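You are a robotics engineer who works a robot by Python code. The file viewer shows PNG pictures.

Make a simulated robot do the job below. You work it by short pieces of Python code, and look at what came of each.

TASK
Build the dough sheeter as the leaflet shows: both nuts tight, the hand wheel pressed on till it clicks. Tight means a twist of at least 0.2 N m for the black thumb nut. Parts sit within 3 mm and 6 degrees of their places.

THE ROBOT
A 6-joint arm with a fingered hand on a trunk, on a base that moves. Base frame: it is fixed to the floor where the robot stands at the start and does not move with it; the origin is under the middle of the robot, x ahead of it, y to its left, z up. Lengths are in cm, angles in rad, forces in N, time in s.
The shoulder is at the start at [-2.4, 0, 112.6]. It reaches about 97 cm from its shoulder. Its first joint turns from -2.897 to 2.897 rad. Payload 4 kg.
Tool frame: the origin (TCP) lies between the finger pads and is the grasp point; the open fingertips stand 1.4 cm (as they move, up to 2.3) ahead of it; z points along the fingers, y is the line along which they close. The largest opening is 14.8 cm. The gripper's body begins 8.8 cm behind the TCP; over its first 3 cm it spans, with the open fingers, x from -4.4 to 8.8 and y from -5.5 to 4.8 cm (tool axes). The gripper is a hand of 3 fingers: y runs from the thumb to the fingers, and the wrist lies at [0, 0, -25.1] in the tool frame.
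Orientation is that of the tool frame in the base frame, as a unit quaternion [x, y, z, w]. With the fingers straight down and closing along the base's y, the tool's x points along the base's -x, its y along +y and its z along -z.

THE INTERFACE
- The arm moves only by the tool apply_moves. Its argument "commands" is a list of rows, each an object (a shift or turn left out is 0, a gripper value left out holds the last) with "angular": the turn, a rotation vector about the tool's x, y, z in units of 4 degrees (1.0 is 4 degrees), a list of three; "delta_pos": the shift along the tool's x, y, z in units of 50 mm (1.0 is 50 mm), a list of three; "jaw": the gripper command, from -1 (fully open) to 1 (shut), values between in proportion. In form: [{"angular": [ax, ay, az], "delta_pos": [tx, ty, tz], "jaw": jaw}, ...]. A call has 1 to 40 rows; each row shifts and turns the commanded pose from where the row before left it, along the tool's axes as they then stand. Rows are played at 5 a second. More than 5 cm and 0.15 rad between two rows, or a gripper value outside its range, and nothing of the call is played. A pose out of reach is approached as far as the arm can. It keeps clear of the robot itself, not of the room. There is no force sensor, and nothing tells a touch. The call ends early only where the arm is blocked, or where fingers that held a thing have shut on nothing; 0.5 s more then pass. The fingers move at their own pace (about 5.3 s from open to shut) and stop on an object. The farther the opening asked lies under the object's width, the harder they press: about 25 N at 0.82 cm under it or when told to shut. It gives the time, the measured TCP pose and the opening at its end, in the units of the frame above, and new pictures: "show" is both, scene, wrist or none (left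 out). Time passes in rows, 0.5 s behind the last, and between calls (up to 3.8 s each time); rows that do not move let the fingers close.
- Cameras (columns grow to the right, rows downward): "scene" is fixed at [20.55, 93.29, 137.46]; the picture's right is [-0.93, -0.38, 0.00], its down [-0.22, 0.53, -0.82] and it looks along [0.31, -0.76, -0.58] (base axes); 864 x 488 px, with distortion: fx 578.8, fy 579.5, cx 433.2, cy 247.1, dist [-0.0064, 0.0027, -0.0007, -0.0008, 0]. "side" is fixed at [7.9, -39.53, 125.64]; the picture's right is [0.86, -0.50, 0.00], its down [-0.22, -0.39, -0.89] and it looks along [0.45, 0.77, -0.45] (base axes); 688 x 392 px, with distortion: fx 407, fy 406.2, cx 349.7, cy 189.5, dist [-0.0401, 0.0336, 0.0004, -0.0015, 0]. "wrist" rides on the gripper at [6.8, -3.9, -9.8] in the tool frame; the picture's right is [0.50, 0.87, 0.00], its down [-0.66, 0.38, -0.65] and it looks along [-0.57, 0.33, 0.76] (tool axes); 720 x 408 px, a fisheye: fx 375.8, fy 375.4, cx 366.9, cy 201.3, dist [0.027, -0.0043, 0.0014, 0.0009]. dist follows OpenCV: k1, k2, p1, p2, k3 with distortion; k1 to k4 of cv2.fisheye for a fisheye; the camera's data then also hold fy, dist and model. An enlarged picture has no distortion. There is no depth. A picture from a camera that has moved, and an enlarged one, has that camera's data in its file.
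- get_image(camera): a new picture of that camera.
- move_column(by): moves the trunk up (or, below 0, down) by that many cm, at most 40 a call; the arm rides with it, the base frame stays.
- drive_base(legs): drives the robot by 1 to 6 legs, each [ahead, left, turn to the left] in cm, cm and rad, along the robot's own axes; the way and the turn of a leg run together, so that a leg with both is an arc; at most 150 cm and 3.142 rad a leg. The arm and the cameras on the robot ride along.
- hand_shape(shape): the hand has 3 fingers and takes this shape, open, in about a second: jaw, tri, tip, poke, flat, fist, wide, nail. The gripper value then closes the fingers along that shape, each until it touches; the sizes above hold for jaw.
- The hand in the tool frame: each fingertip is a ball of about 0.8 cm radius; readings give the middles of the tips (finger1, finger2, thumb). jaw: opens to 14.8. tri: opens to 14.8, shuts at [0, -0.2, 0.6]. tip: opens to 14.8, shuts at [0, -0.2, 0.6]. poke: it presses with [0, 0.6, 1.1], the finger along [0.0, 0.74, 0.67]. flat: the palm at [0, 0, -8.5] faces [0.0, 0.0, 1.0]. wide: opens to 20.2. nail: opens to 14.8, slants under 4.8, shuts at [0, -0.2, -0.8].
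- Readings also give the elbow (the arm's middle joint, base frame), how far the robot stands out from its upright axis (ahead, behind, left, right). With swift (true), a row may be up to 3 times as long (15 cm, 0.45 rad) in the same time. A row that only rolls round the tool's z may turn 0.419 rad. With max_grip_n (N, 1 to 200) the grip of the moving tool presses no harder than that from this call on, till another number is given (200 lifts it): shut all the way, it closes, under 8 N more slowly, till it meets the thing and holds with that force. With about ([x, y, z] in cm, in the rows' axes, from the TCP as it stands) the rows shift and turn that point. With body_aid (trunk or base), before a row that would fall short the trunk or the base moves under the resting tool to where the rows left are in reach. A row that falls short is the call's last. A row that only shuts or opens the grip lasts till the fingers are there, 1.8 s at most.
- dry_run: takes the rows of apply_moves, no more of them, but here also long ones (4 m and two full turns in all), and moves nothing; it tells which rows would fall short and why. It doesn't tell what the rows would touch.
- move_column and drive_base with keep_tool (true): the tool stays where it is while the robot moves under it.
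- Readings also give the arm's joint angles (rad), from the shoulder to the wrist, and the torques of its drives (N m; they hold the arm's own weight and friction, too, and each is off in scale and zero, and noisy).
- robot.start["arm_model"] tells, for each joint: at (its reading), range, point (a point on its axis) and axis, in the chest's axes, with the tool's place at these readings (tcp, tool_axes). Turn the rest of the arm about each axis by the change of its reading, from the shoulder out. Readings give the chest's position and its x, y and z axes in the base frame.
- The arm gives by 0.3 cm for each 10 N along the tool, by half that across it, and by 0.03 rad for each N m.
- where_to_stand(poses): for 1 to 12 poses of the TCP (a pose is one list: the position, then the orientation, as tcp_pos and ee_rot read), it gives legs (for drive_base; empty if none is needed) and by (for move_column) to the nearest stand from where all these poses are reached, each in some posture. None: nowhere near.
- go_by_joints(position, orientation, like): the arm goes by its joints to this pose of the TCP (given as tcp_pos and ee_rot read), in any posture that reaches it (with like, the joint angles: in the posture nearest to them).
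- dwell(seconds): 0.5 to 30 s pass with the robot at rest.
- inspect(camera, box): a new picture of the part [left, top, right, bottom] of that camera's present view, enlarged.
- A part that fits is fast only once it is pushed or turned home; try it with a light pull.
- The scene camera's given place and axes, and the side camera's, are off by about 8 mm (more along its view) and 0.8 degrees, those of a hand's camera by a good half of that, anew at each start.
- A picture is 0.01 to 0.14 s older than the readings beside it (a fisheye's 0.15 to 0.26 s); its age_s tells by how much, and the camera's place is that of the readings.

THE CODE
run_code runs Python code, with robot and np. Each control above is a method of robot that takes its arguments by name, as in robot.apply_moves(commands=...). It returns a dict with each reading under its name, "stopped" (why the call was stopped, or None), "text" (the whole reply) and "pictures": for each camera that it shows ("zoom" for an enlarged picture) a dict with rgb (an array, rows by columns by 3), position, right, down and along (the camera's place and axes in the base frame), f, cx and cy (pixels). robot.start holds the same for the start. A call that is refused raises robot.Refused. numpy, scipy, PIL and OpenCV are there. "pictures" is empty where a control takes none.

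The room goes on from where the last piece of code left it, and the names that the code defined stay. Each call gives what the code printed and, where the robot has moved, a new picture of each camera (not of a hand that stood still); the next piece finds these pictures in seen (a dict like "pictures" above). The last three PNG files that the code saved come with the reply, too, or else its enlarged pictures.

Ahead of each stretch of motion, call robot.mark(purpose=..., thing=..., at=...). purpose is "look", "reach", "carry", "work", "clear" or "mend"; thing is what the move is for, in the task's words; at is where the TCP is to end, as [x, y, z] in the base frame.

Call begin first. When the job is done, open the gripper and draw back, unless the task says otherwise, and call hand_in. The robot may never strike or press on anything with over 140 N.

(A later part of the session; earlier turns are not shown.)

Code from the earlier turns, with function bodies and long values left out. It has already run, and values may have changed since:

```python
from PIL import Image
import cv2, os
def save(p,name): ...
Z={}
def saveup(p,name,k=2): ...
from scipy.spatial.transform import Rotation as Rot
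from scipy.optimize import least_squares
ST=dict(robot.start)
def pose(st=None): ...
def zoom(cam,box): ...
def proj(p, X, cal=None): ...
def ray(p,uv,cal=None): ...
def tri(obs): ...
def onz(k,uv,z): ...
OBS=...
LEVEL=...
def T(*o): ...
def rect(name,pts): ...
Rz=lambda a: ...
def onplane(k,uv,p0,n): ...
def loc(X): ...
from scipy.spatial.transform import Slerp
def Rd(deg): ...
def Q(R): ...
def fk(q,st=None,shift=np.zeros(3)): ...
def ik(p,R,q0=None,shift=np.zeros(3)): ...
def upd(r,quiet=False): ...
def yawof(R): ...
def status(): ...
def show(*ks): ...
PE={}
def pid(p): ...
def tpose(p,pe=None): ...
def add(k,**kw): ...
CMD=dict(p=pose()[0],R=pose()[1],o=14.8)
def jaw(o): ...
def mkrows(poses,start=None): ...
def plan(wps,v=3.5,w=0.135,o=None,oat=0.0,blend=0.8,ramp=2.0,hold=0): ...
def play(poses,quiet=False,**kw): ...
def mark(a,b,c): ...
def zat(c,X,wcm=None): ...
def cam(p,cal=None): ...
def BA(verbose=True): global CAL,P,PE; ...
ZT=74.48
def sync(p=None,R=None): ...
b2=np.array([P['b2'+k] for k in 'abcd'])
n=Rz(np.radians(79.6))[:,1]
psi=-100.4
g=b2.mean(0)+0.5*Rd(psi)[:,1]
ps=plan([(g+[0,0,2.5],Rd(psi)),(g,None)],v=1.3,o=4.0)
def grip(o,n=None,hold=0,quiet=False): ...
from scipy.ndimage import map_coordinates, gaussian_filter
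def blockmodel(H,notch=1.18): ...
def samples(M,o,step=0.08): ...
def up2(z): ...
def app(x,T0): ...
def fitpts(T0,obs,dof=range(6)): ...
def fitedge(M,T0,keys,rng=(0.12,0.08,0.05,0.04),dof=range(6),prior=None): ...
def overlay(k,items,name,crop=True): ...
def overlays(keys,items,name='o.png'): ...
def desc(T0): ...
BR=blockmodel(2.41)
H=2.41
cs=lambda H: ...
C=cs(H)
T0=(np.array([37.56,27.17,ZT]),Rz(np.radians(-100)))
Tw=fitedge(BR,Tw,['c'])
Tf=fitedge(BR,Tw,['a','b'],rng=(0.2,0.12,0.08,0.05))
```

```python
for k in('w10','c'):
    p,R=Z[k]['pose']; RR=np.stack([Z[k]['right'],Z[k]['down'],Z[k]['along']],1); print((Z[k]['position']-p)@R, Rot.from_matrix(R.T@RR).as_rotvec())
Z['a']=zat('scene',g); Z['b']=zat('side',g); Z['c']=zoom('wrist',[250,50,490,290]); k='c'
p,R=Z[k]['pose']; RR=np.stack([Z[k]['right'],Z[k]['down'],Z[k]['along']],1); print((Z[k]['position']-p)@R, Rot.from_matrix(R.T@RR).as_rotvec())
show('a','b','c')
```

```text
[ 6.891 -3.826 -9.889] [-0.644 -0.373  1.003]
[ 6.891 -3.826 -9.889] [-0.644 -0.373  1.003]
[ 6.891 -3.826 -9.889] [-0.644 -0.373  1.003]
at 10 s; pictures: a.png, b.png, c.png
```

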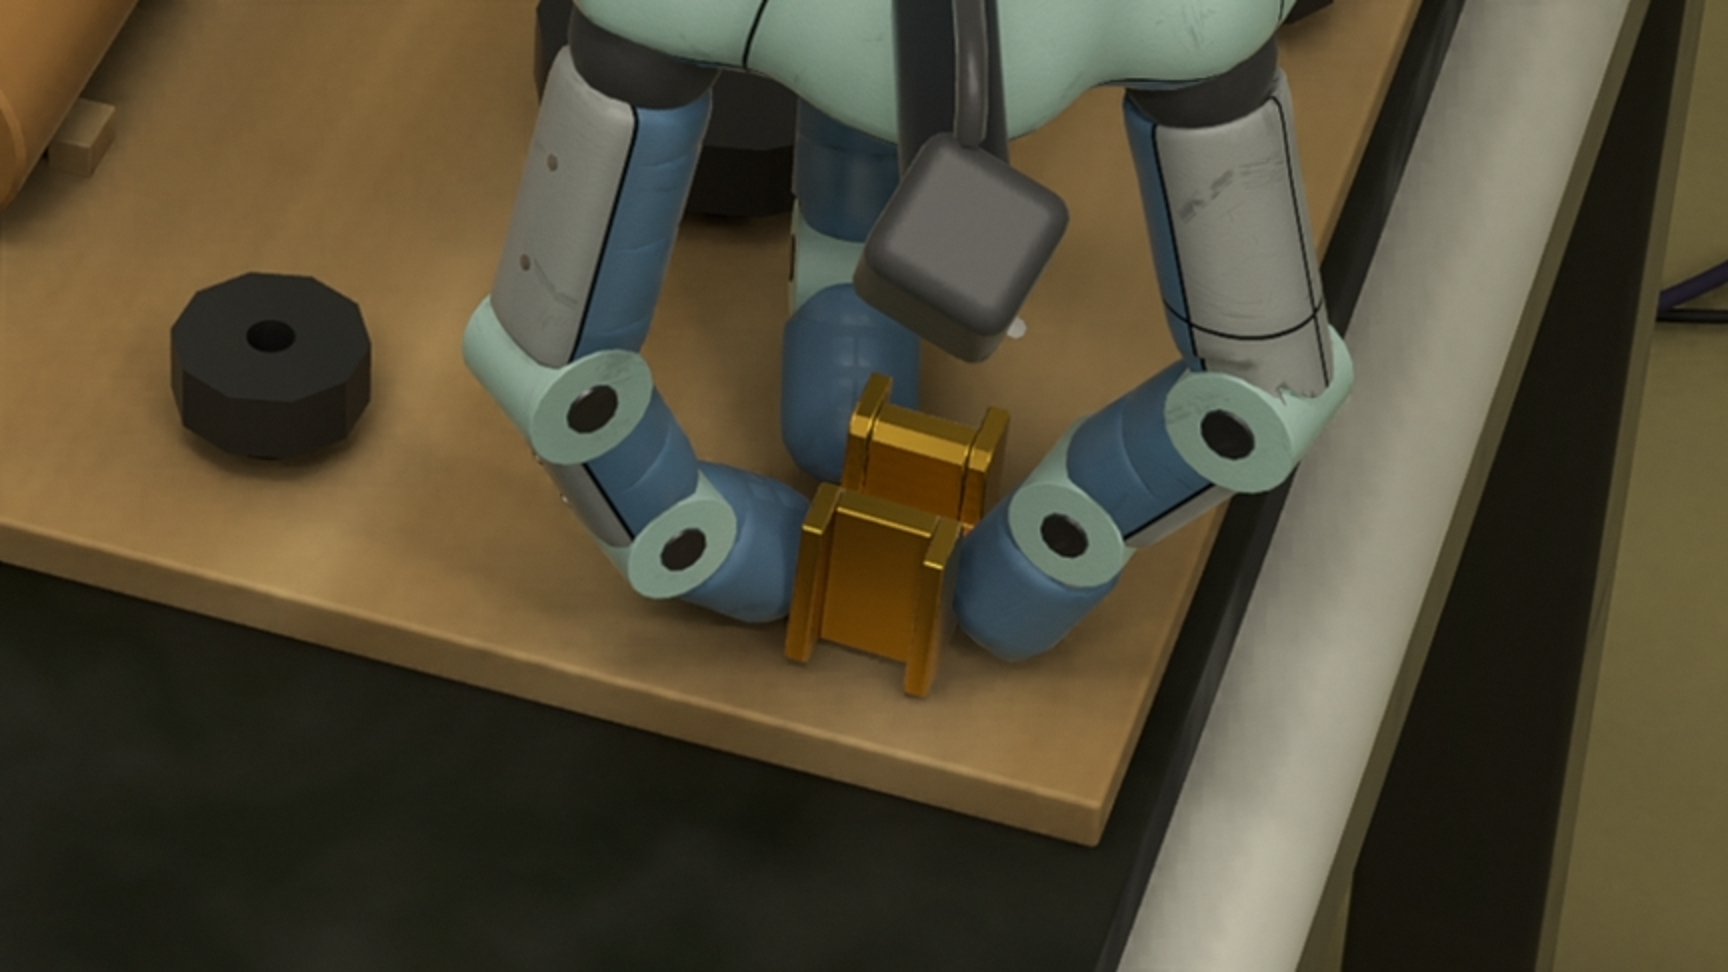

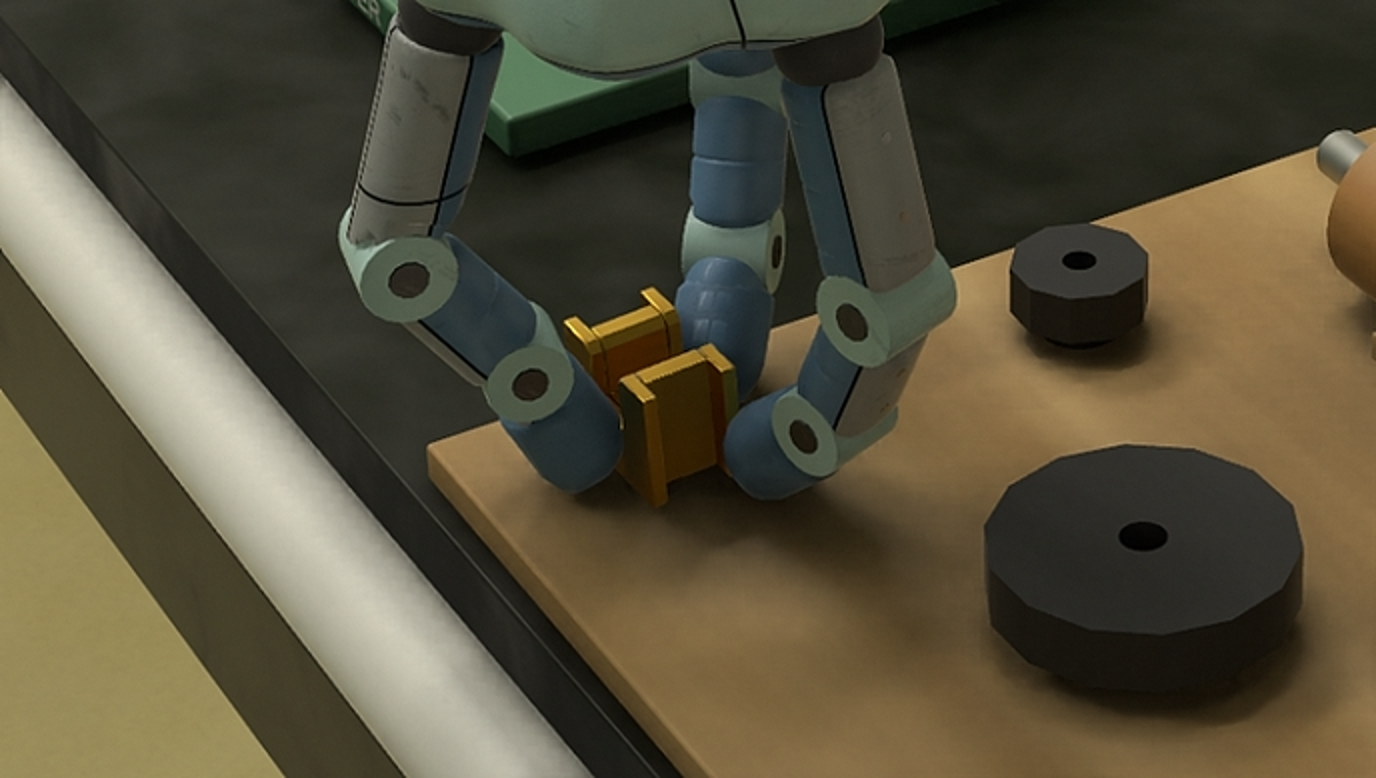

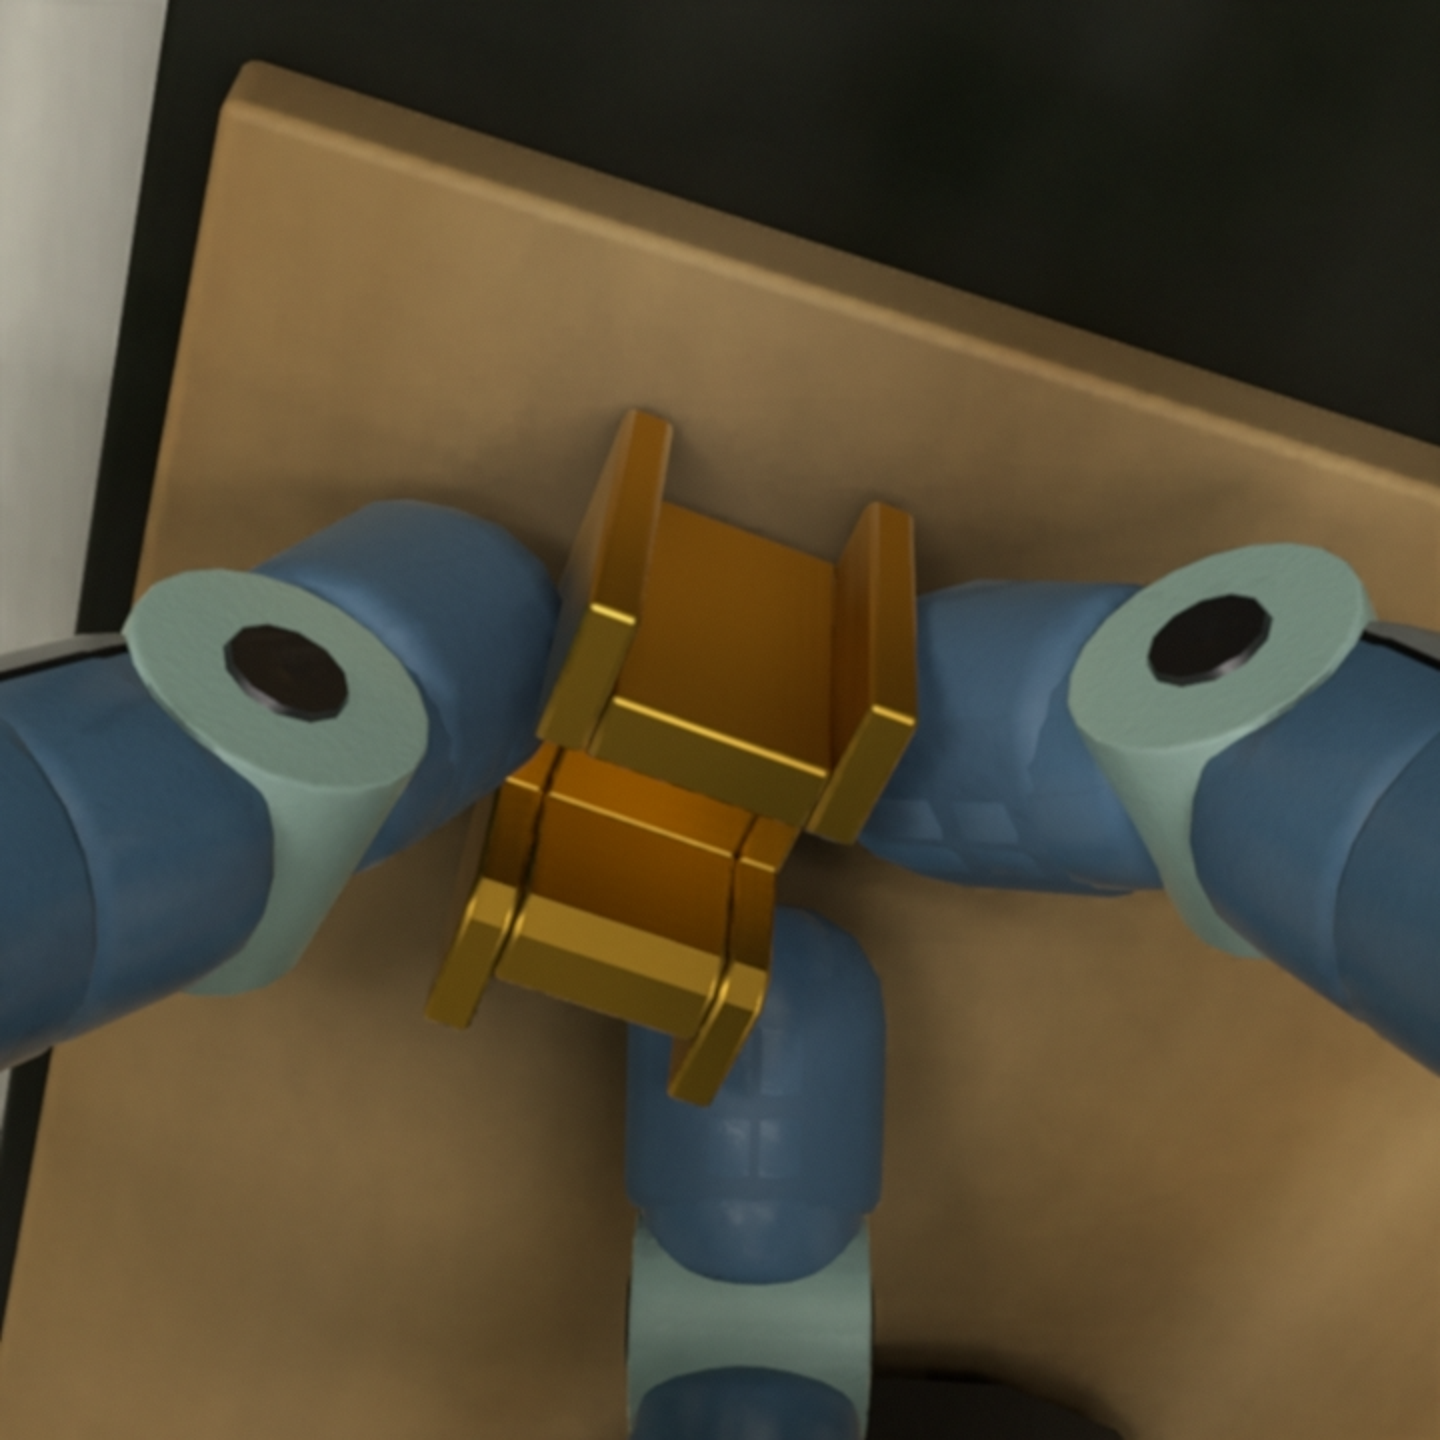

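```python
def boxsegs(lo,hi):
    import itertools
    S=[]
    for ax in range(3):
        o=[i for i in range(3) if i!=ax]
        for s in itertools.product((0,1),repeat=2):
            a=np.array(lo,float)
            for i,t in zip(o,s): a[i]=(lo,hi)[t][i]
            b=a.copy(); b[ax]=hi[ax]; S.append((a,b))
    return S
def cylsil(a,b,r,o):
    a=np.array(a,float);b=np.array(b,float); d=(b-a)/np.linalg.norm(b-a); v=o-a; v-=d*(v@d); L=np.linalg.norm(v); v/=L; s=np.cross(d,v); c=min(r/L,.99)
    return [(a+r*(v*c+k*s*np.sqrt(1-c*c)),b+r*(v*c+k*s*np.sqrt(1-c*c))) for k in(-1,1)]
def framemodel():
    S=[];B=[]
    for yc in(-8,8):
        poly=[(-3.575,-8.2),(-3.575,0),(-1.335,0),(-1.155,-.26),(-1.155,-6.38),(1.155,-6.38),(1.155,-.26),(1.335,0),(3.575,0),(3.575,-8.2)]
        for i in range(9):
            for y in(yc-.57,yc+.57): S.append(((poly[i][0],y,poly[i][1]),(poly[i+1][0],y,poly[i+1][1])))
        for i in(1,4,5,8): S.append(((poly[i][0],yc-.57,poly[i][1]),(poly[i][0],yc+.57,poly[i][1])))
        B+=[((-3.575,yc-.57,-8.2),(-1.155,yc+.57,-.13)),((1.155,yc-.57,-8.2),(3.575,yc+.57,-.13)),((-3.575,yc-.57,-8.2),(3.575,yc+.57,-6.38))]
    def fn(o):
        L=[]
        for yc in(-8,8): L+=cylsil((2.4,yc,.1),(2.4,yc,1.9),.3,o)+cylsil((-2.4,yc,.1),(-2.4,yc,.8),.3,o)
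        return L
    return dict(S=np.array(S,float),B=np.array(B,float),fn=fn)
FM=framemodel()
c=np.mean([P[k] for k in LEVEL[5]],0); d=np.mean([P[k] for k in LEVEL[5][4:]],0)-c
TF=(c,Rz(np.arctan2(-d[0],d[1]))); print(desc(TF))
TF=fitedge(FM,TF,['s4','s5','d1'],rng=(.06,.04),dof=[0,1,2,5]); print(desc(TF))
ZT=np.mean([P[k][2] for k in('t1','t2','t3')]); print(ZT)
def F(x,y,z): return TF[0]+TF[1]@np.array([x,y,z],float)
def rel(To,Tt=None):
    p,R=Tt or (CMD['p'],CMD['R']); return R.T@(To[0]-p),R.T@To[1]
def toolfor(pos,Rw,G):
    R=Rw@G[1].T; return np.array(pos)-R@G[0],R
G=rel(Tf); Rb=TF[1]@Rz(np.pi)
p1,R1=toolfor(F(0,8,1.2),Rb,G); print(p1,yawof(R1))
mark('carry','brass bearing block',p1)
up=np.array([0,0,1.])
mid=Slerp([0,1],Rot.from_matrix([CMD['R'],R1]))
r=play(plan([(CMD['p']+3*up,None,1.5),(np.array([40,33,89.5]),mid(.4).as_matrix()),(p1+3.8*up,R1),(p1,None,1.2)],hold=1))
def look(X,wbox=(230,20,500,290),w=None):
    Z['a']=zat('scene',X,w); Z['b']=zat('side',X,w); Z['c']=zoom('wrist',wbox)
look(F(0,8,1)); show('a','b','c')
```

```text
(array([47.805, 49.523, 83.265]), array([0. , 0. , 2.5]))
 edge n [742, 668, 1554] med 0.46
(array([47.805, 49.536, 83.267]), array([0. , 0. , 2.5]))
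74.5650432344135
[46.961 57.099 85.905] 170.75559830624638
t 13.8 stopped None tcp [46.94 57.04 85.97] yaw 170.91 zaxis [ 0.021  0.065 -0.998] open 2.06 
 tips [[1.59, 0.91, 0.47], [-1.14, 0.52, 0.35], [0.05, -1.76, 0.49]] 
 q [-0.578, 0.778, 0.0, 1.487, -0.045, 0.714, 2.334] tau [-1.76, -23.32, 0.18, -6.18, 0.0, -0.13, -0.07] chest [-5.41, 23.91, 113.1]
 rows 20 err [-0.021 -0.059  0.065] [0.058 0.052 0.154]
at 14 s; pictures: scene, wrist, side, a.png, b.png, c.png
```

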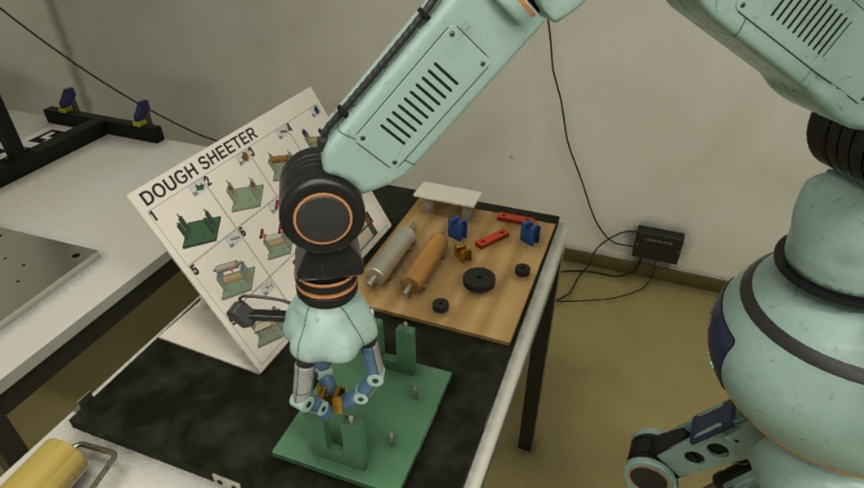

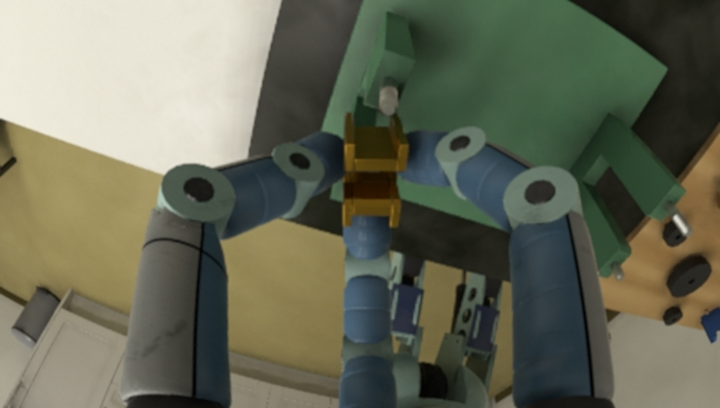

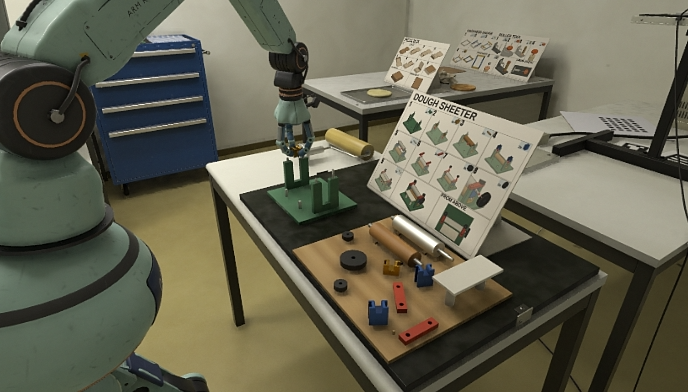

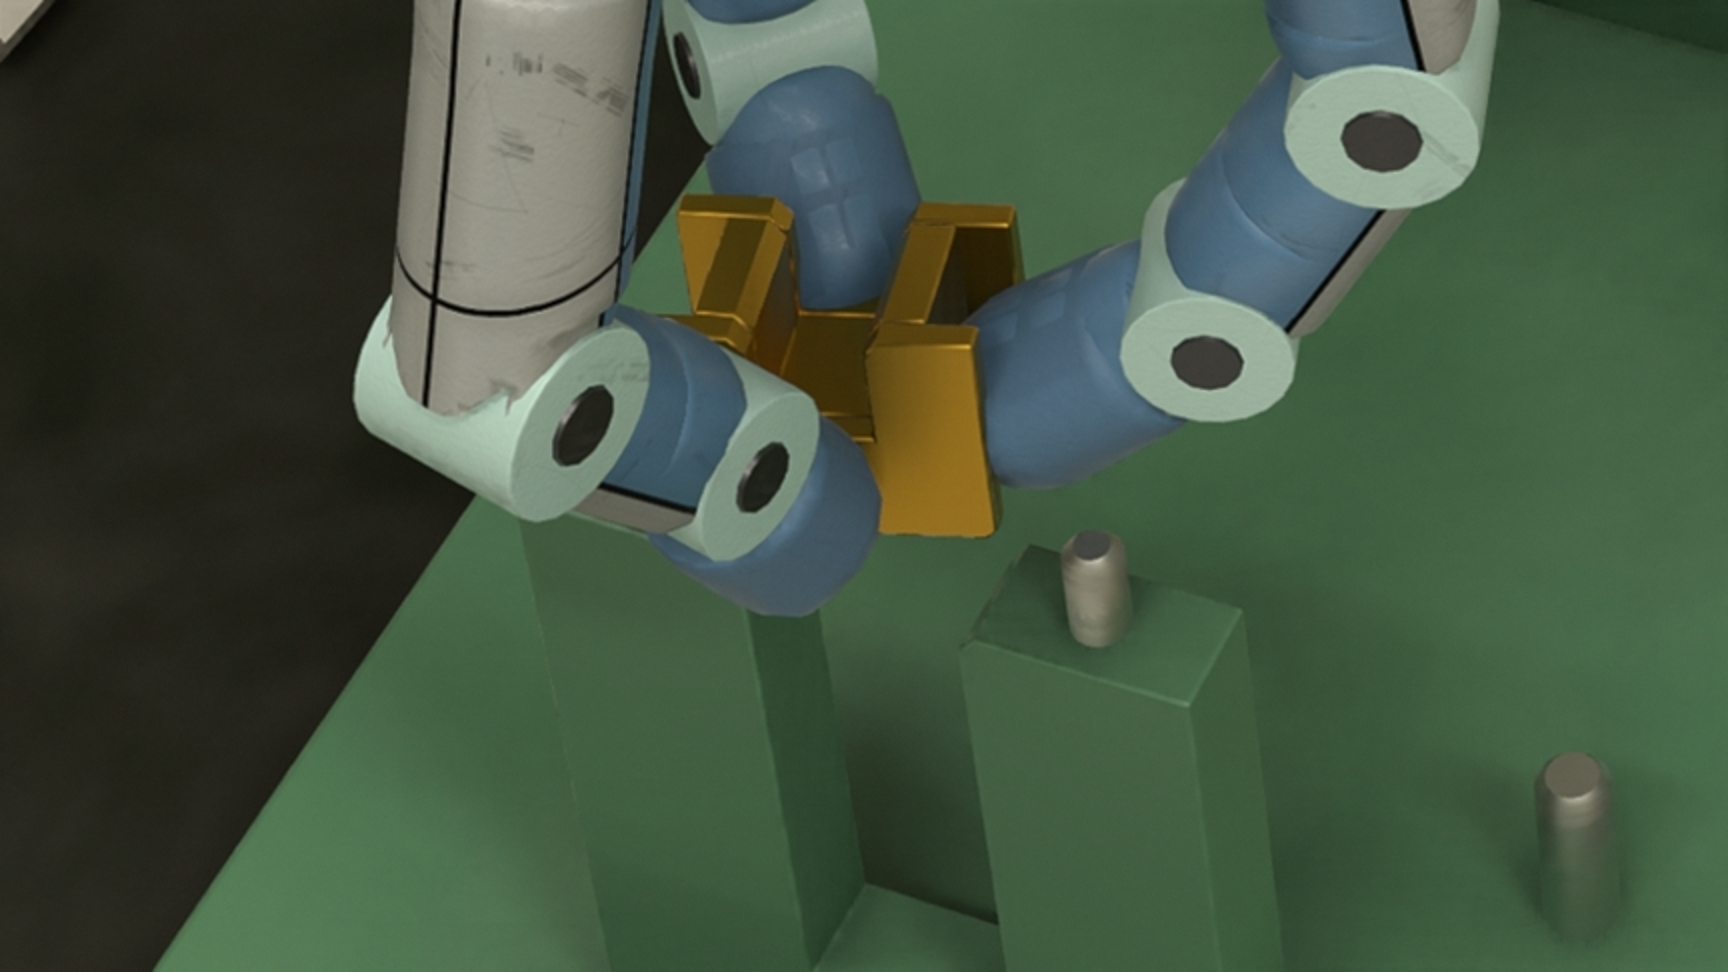

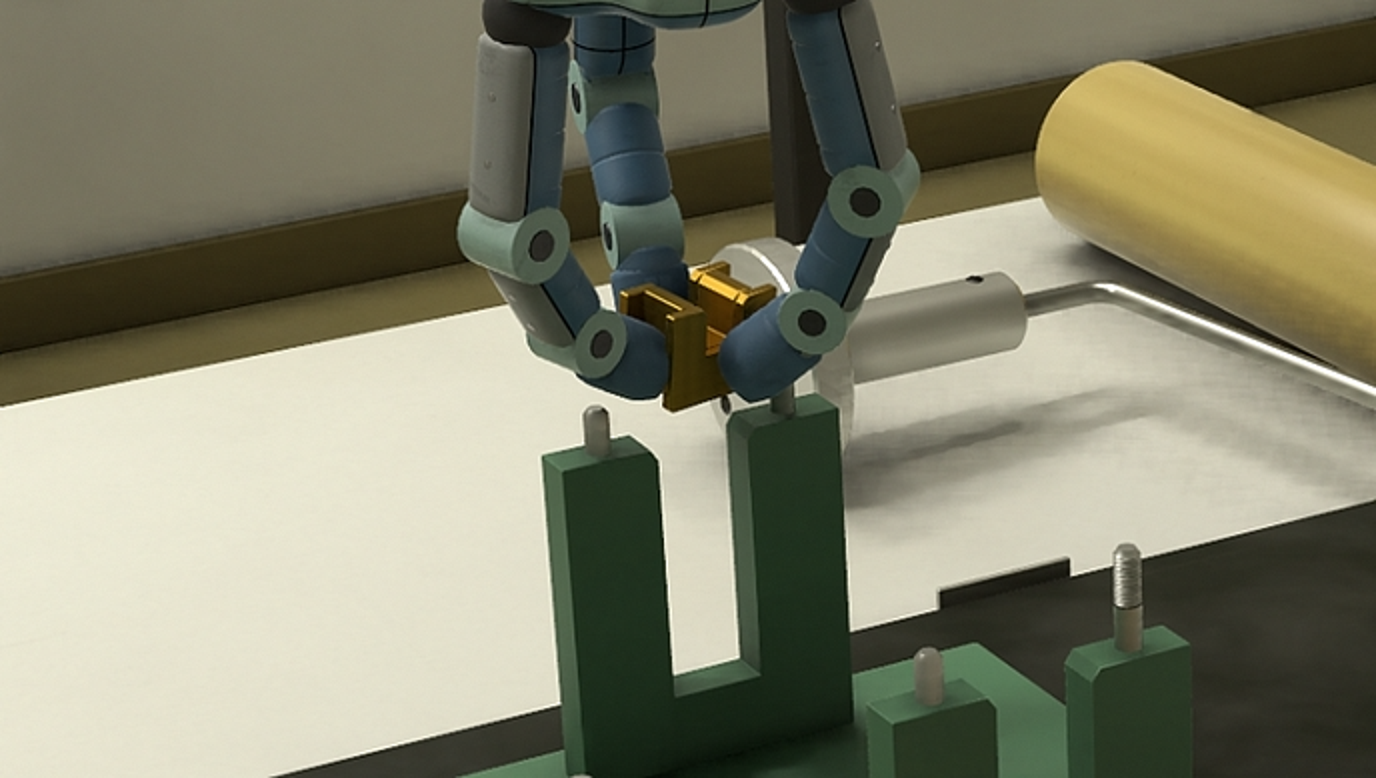

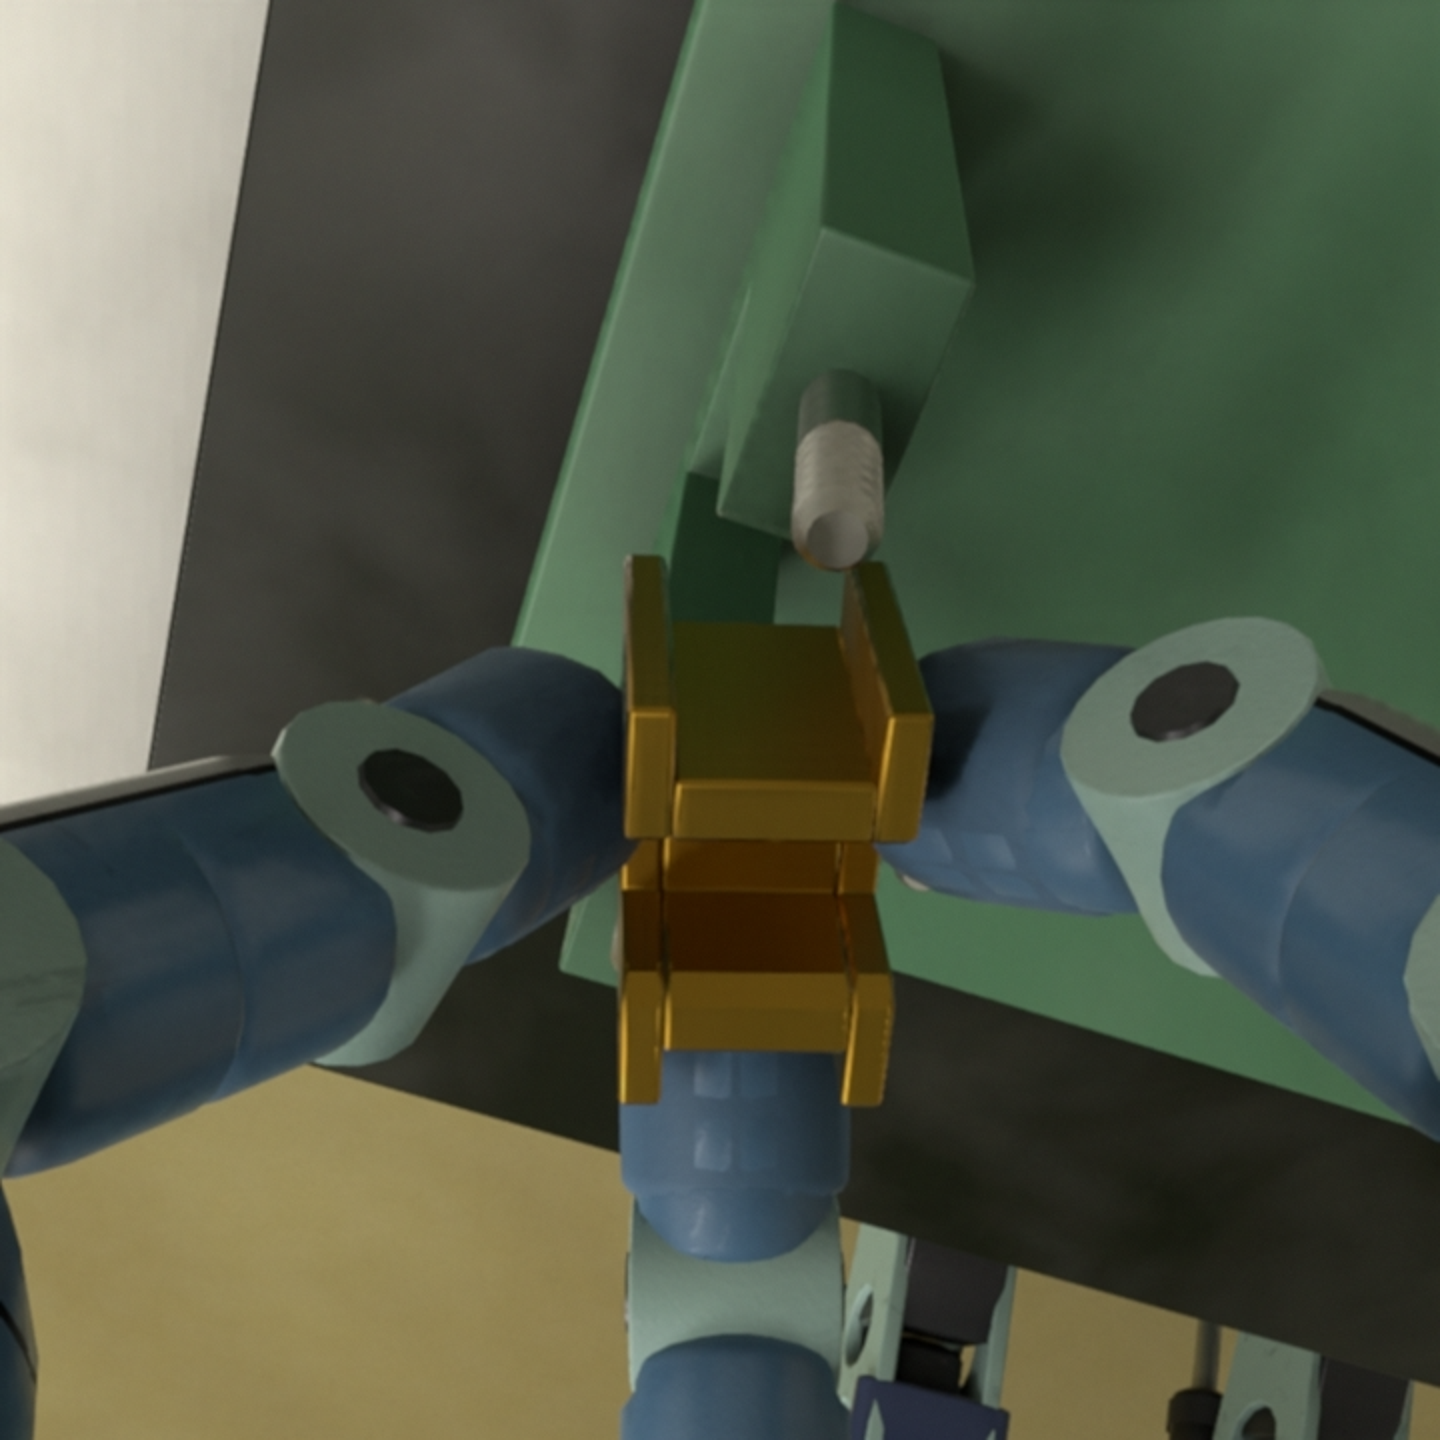

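```python
def tof(T0): return TF[1].T@(T0[0]-TF[0]),TF[1].T@T0[1]
T0=(F(0,8,1.2),TF[1]@Rz(np.radians(198)))
Tw=fitpts(T0,[('c',C['a'],(619,1104)),('c',C['b'],(628,711)),('c',C['c'],(934,714)),('c',C['d'],(882,1107)),('c',C['b0'],(627,554)),('c',C['c0'],(886,562))]); print(desc(tof(Tw)))
Tf=fitpts(Tw,[('a',C['a'],(977,329)),('a',C['c'],(682,195)),('a',C['d'],(1017,205)),('a',C['a0'],(997,538)),('b',C['a'],(620,291)),('b',C['d'],(672,318)),('b',C['d0'],(673,412))]); print(desc(tof(Tf)))
Tf=fitedge(BR,Tf,['a','b']); print('fixed',desc(tof(Tf)))
Tw=fitedge(BR,Tw,['c']); print('wrist',desc(tof(Tw)))
G=rel(Tf); print(desc(G)); print('tips in block',(np.array(ST['fingertips'])-G[0])@G[1])
Z['w11']=Z['c']; Z['w12']=zoom('wrist',[560,130,720,330])
overlays(['a','b'],[(BR,Tf)],'a.png'); saveup(Z['w12'],'b.png')
for n in('studL','Lpp','Lpm'): print(n,proj(Z['w11'],P[n]))
for n in('studR','pinR','n2','n1','wh'): print(n,proj(Z['w12'],P[n]))
```

```text
pt rms 1.87
(array([-0.049,  7.796,  1.185]), array([  -5.94,   -2.64, -164.25]))
 pt rms 2.4
(array([0.106, 8.041, 1.273]), array([ -10.48,   -0.67, -162.63]))
 edge n [251, 281] med 0.77
fixed (array([0.142, 7.938, 1.176]), array([  -7.23,   -1.35, -164.63]))
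 edge n [401] med 0.66
wrist (array([-0.062,  7.779,  1.19 ]), array([  -5.47,   -3.7 , -164.49]))
(array([ 0.554, -0.373,  1.497]), array([175.85,   3.68, 153.05]))
tips in block [[-0.275  1.534  1.161]
 [ 1.985 -0.045  1.021]
 [-0.114 -1.534  0.908]]
studL [846.875 516.43 ]
Lpp [819.436 210.555]
Lpm [970.302 265.296]
studR [995.333 708.881]
pinR [431.253 938.279]
n2 [883.017 727.381]
n1 [ 911.615 1241.952]
wh [1040.014 1012.151]
at 14 s; pictures: a.png, b.png
```

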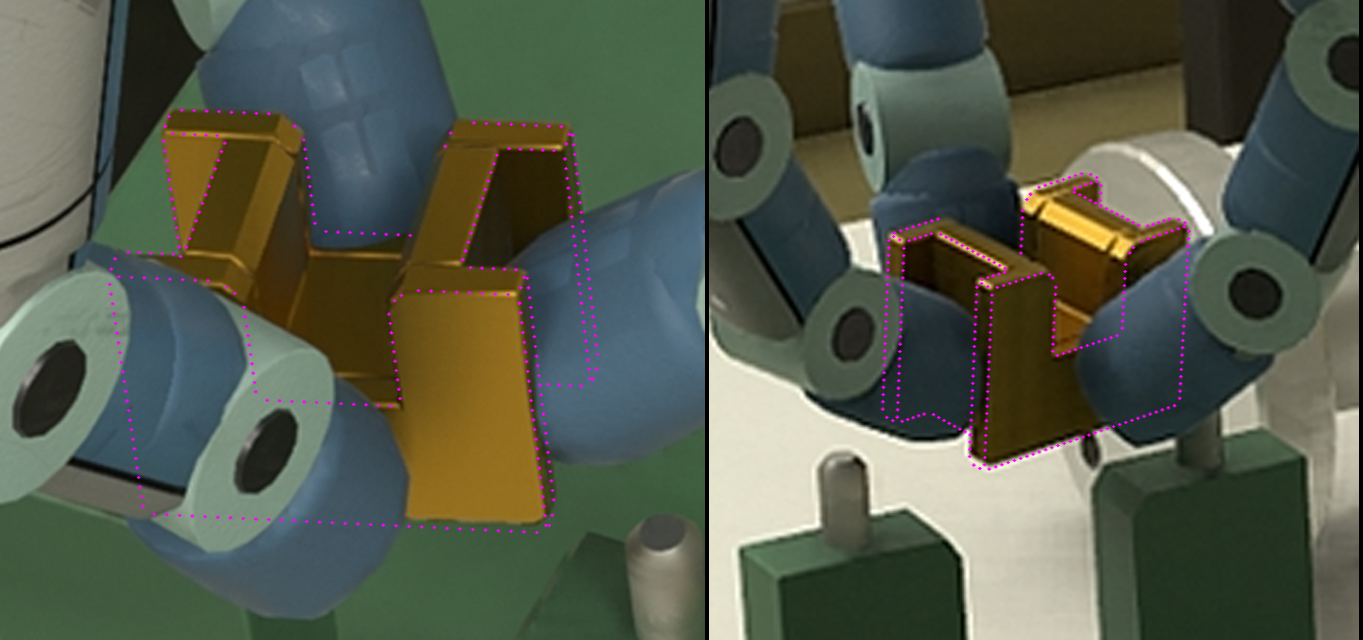

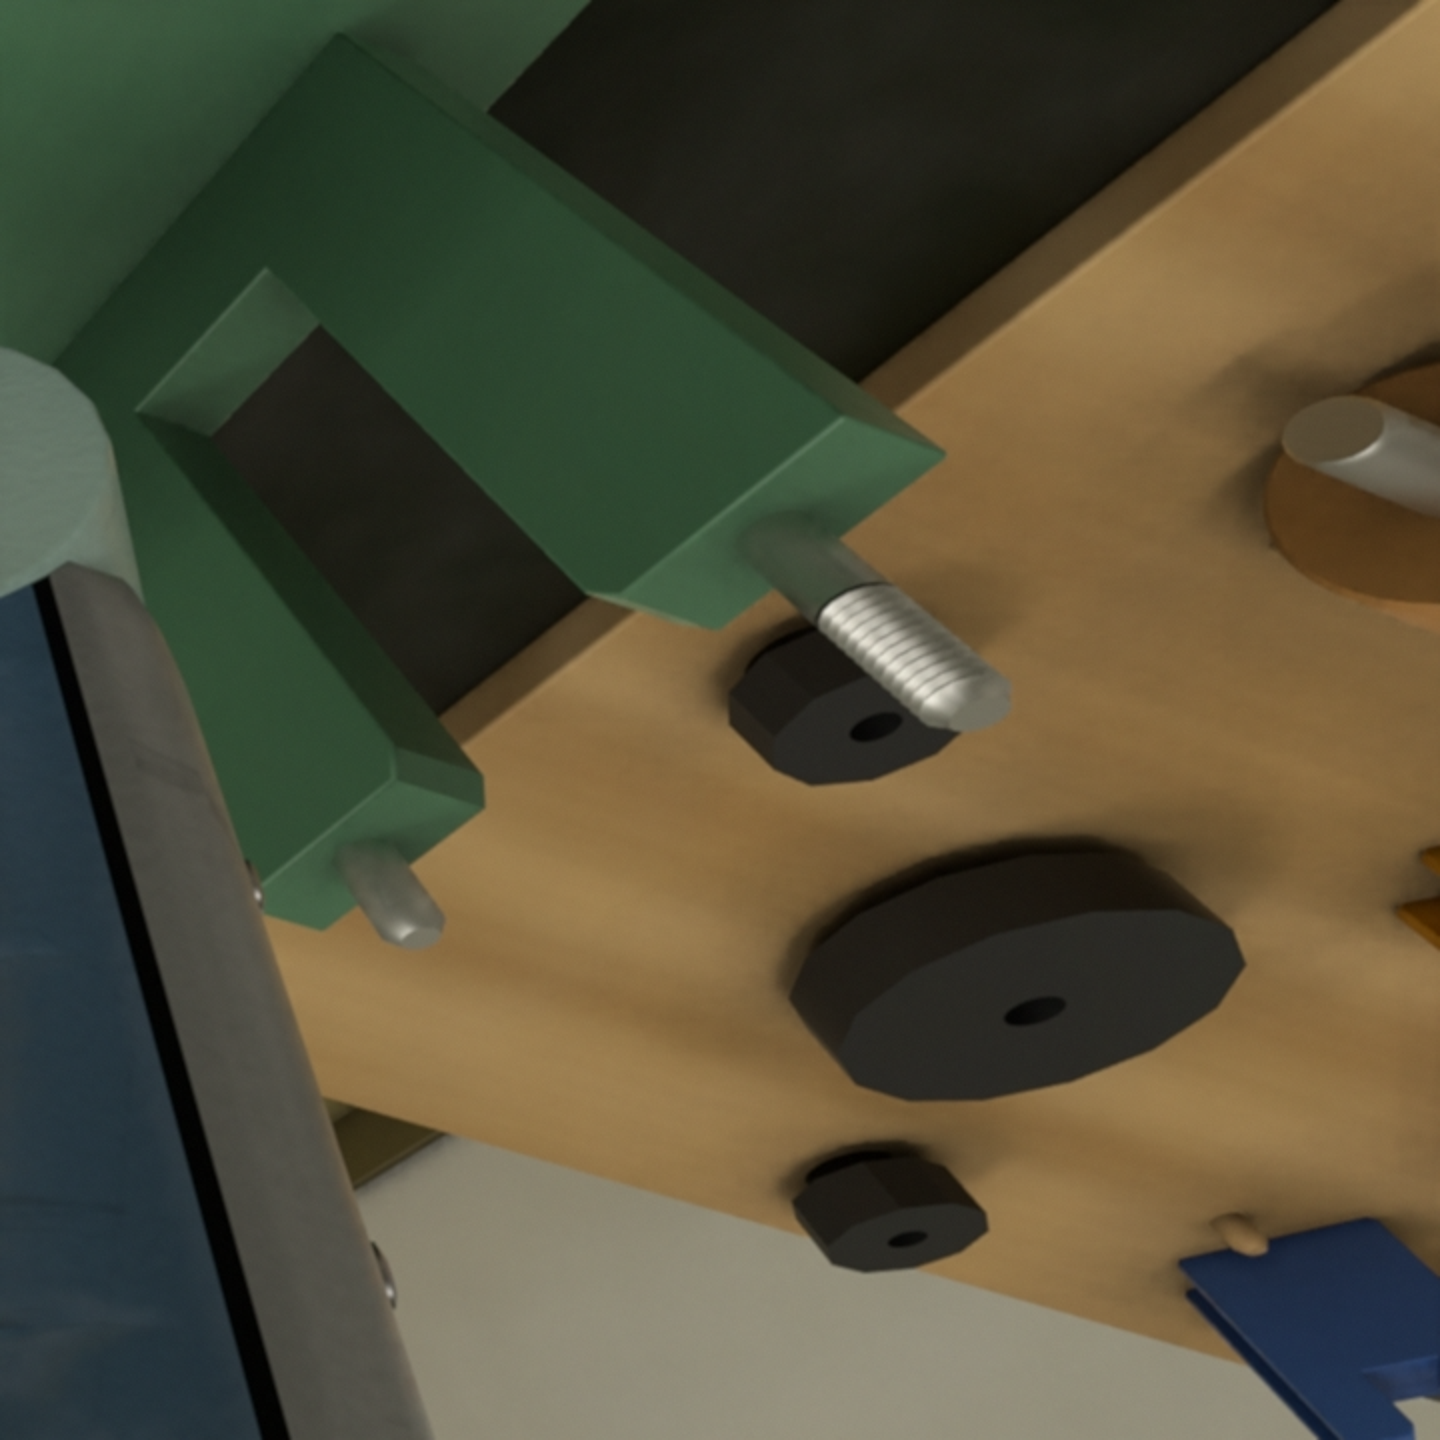

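```python
add('w11',studL=(836,538),Lpp=(823,229),Lpm=(974,283)); add('w12',studR=(979,709),pinR=(420,936),n2=(875,727),n1=(907,1239),wh=(1035,1011),Rpp=(841,417),Rpm=(946,453),Rmm=(322,931))
def refresh():
    global TF,ZT
    c=np.mean([P[k] for k in LEVEL[5]],0); d=np.mean([P[k] for k in LEVEL[5][4:]],0)-c
    TF=fitedge(FM,(c,Rz(np.arctan2(-d[0],d[1]))),['s4','s5','d1'],rng=(.06,.04),dof=[0,1,2,5]); ZT=np.mean([P[k][2] for k in('t1','t2','t3')]); print('frame',desc(TF),ZT)
BA(False); refresh()
Tf=fitedge(BR,Tf,['a','b'],rng=(.15,.1,.06,.04)); print('fixed',desc(tof(Tf)))
Tw=fitpts(Tw,[('c',C['a'],(619,1104)),('c',C['b'],(628,711)),('c',C['c'],(934,714)),('c',C['d'],(882,1107)),('c',C['b0'],(627,554)),('c',C['c0'],(886,562))]); print(desc(tof(Tw)))
Ta=fitedge(BR,Tw,['a','b','c']); print('all',desc(tof(Ta)))
G=rel(Ta)
print('plate',tof((T(('d1',(585,622)),('w5',(497,403))),np.eye(3)))[0])
p1,R1=toolfor(F(0,0.3,-8.17),TF[1]@Rz(np.radians(186)),G); print(p1,yawof(R1),R1[:,2])
```

```text
{'scene': array([ 0.38 ,  0.037,  0.975, -0.003, -0.004, -0.001]), 'side': array([-0.063,  0.194,  0.117,  0.004,  0.003,  0.003]), 'wrist': array([-0.12 , -0.135, -0.392, -0.003, -0.001, -0.003])} 52.62181824263537 sd wrist [0.042 0.043 0.051 0.001 0.002 0.002]
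[37.94 27.   76.11] [ 0.001  0.015 -0.041] [-0.39   0.409  0.732]
[38.05 27.44 80.95] [-0.048  0.01   0.17 ] [-1.32  -0.388  0.442]
[ 39.5   -5.21 106.36] [ 0.141  0.221 -0.067] [-0.088  1.458  0.845]
[ 39.54  18.78 106.37] [ 0.017 -0.061 -0.084] [-0.113 -0.532 -0.316]
[46.94 57.04 85.97] [0.024 0.026 0.054] [-0.249  0.185 -0.977]
 edge n [705, 656, 1559] med 0.5
frame (array([47.726, 49.517, 83.258]), array([0.  , 0.  , 2.62])) 74.56917117663518
 edge n [252, 279] med 0.77
fixed (array([0.145, 7.93 , 1.163]), array([  -7.12,   -1.37, -164.72]))
 pt rms 1.87
(array([0.072, 7.852, 1.251]), array([  -5.91,   -2.65, -164.35]))
 edge n [252, 287, 334] med 0.84
all (array([0.17 , 7.877, 1.167]), array([  -5.46,   -0.98, -164.83]))
plate [-3.528 -8.537 -8.234]
[47.053 49.753 76.56 ] 161.81118492258042 [ 0.063 -0.032 -0.997]
at 14 s; pictures: none, as the robot has not moved
```

```python
mark('mend','brass bearing block',p1)
a=CMD['p']+2.2*up; b=np.r_[p1[:2],a[2]-0.5]
r=play(plan([(a,None,1.5),(b,R1),(p1+2*up,None),(p1,None,0.9)],v=3,blend=0.6),quiet=True)
r=grip(5.0)
look(F(0,0,-7)); show('a','c')
```

```text
t 18.1 stopped None tcp [47.26 49.77 76.61] yaw 161.93 zaxis [ 0.061 -0.026 -0.998] open 5.03 
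 tips [[2.82, 1.6, 0.6], [-2.69, 1.63, 0.48], [-0.03, -3.35, 0.63]] 
 q [-0.497, 0.895, 0.0, 1.588, -0.236, 0.511, 2.581] tau [-1.64, -21.5, -0.15, -4.59, 0.06, 0.27, -0.08] chest [-5.42, 23.9, 113.1]
at 18 s; pictures: scene, wrist, side, a.png, b.png
```

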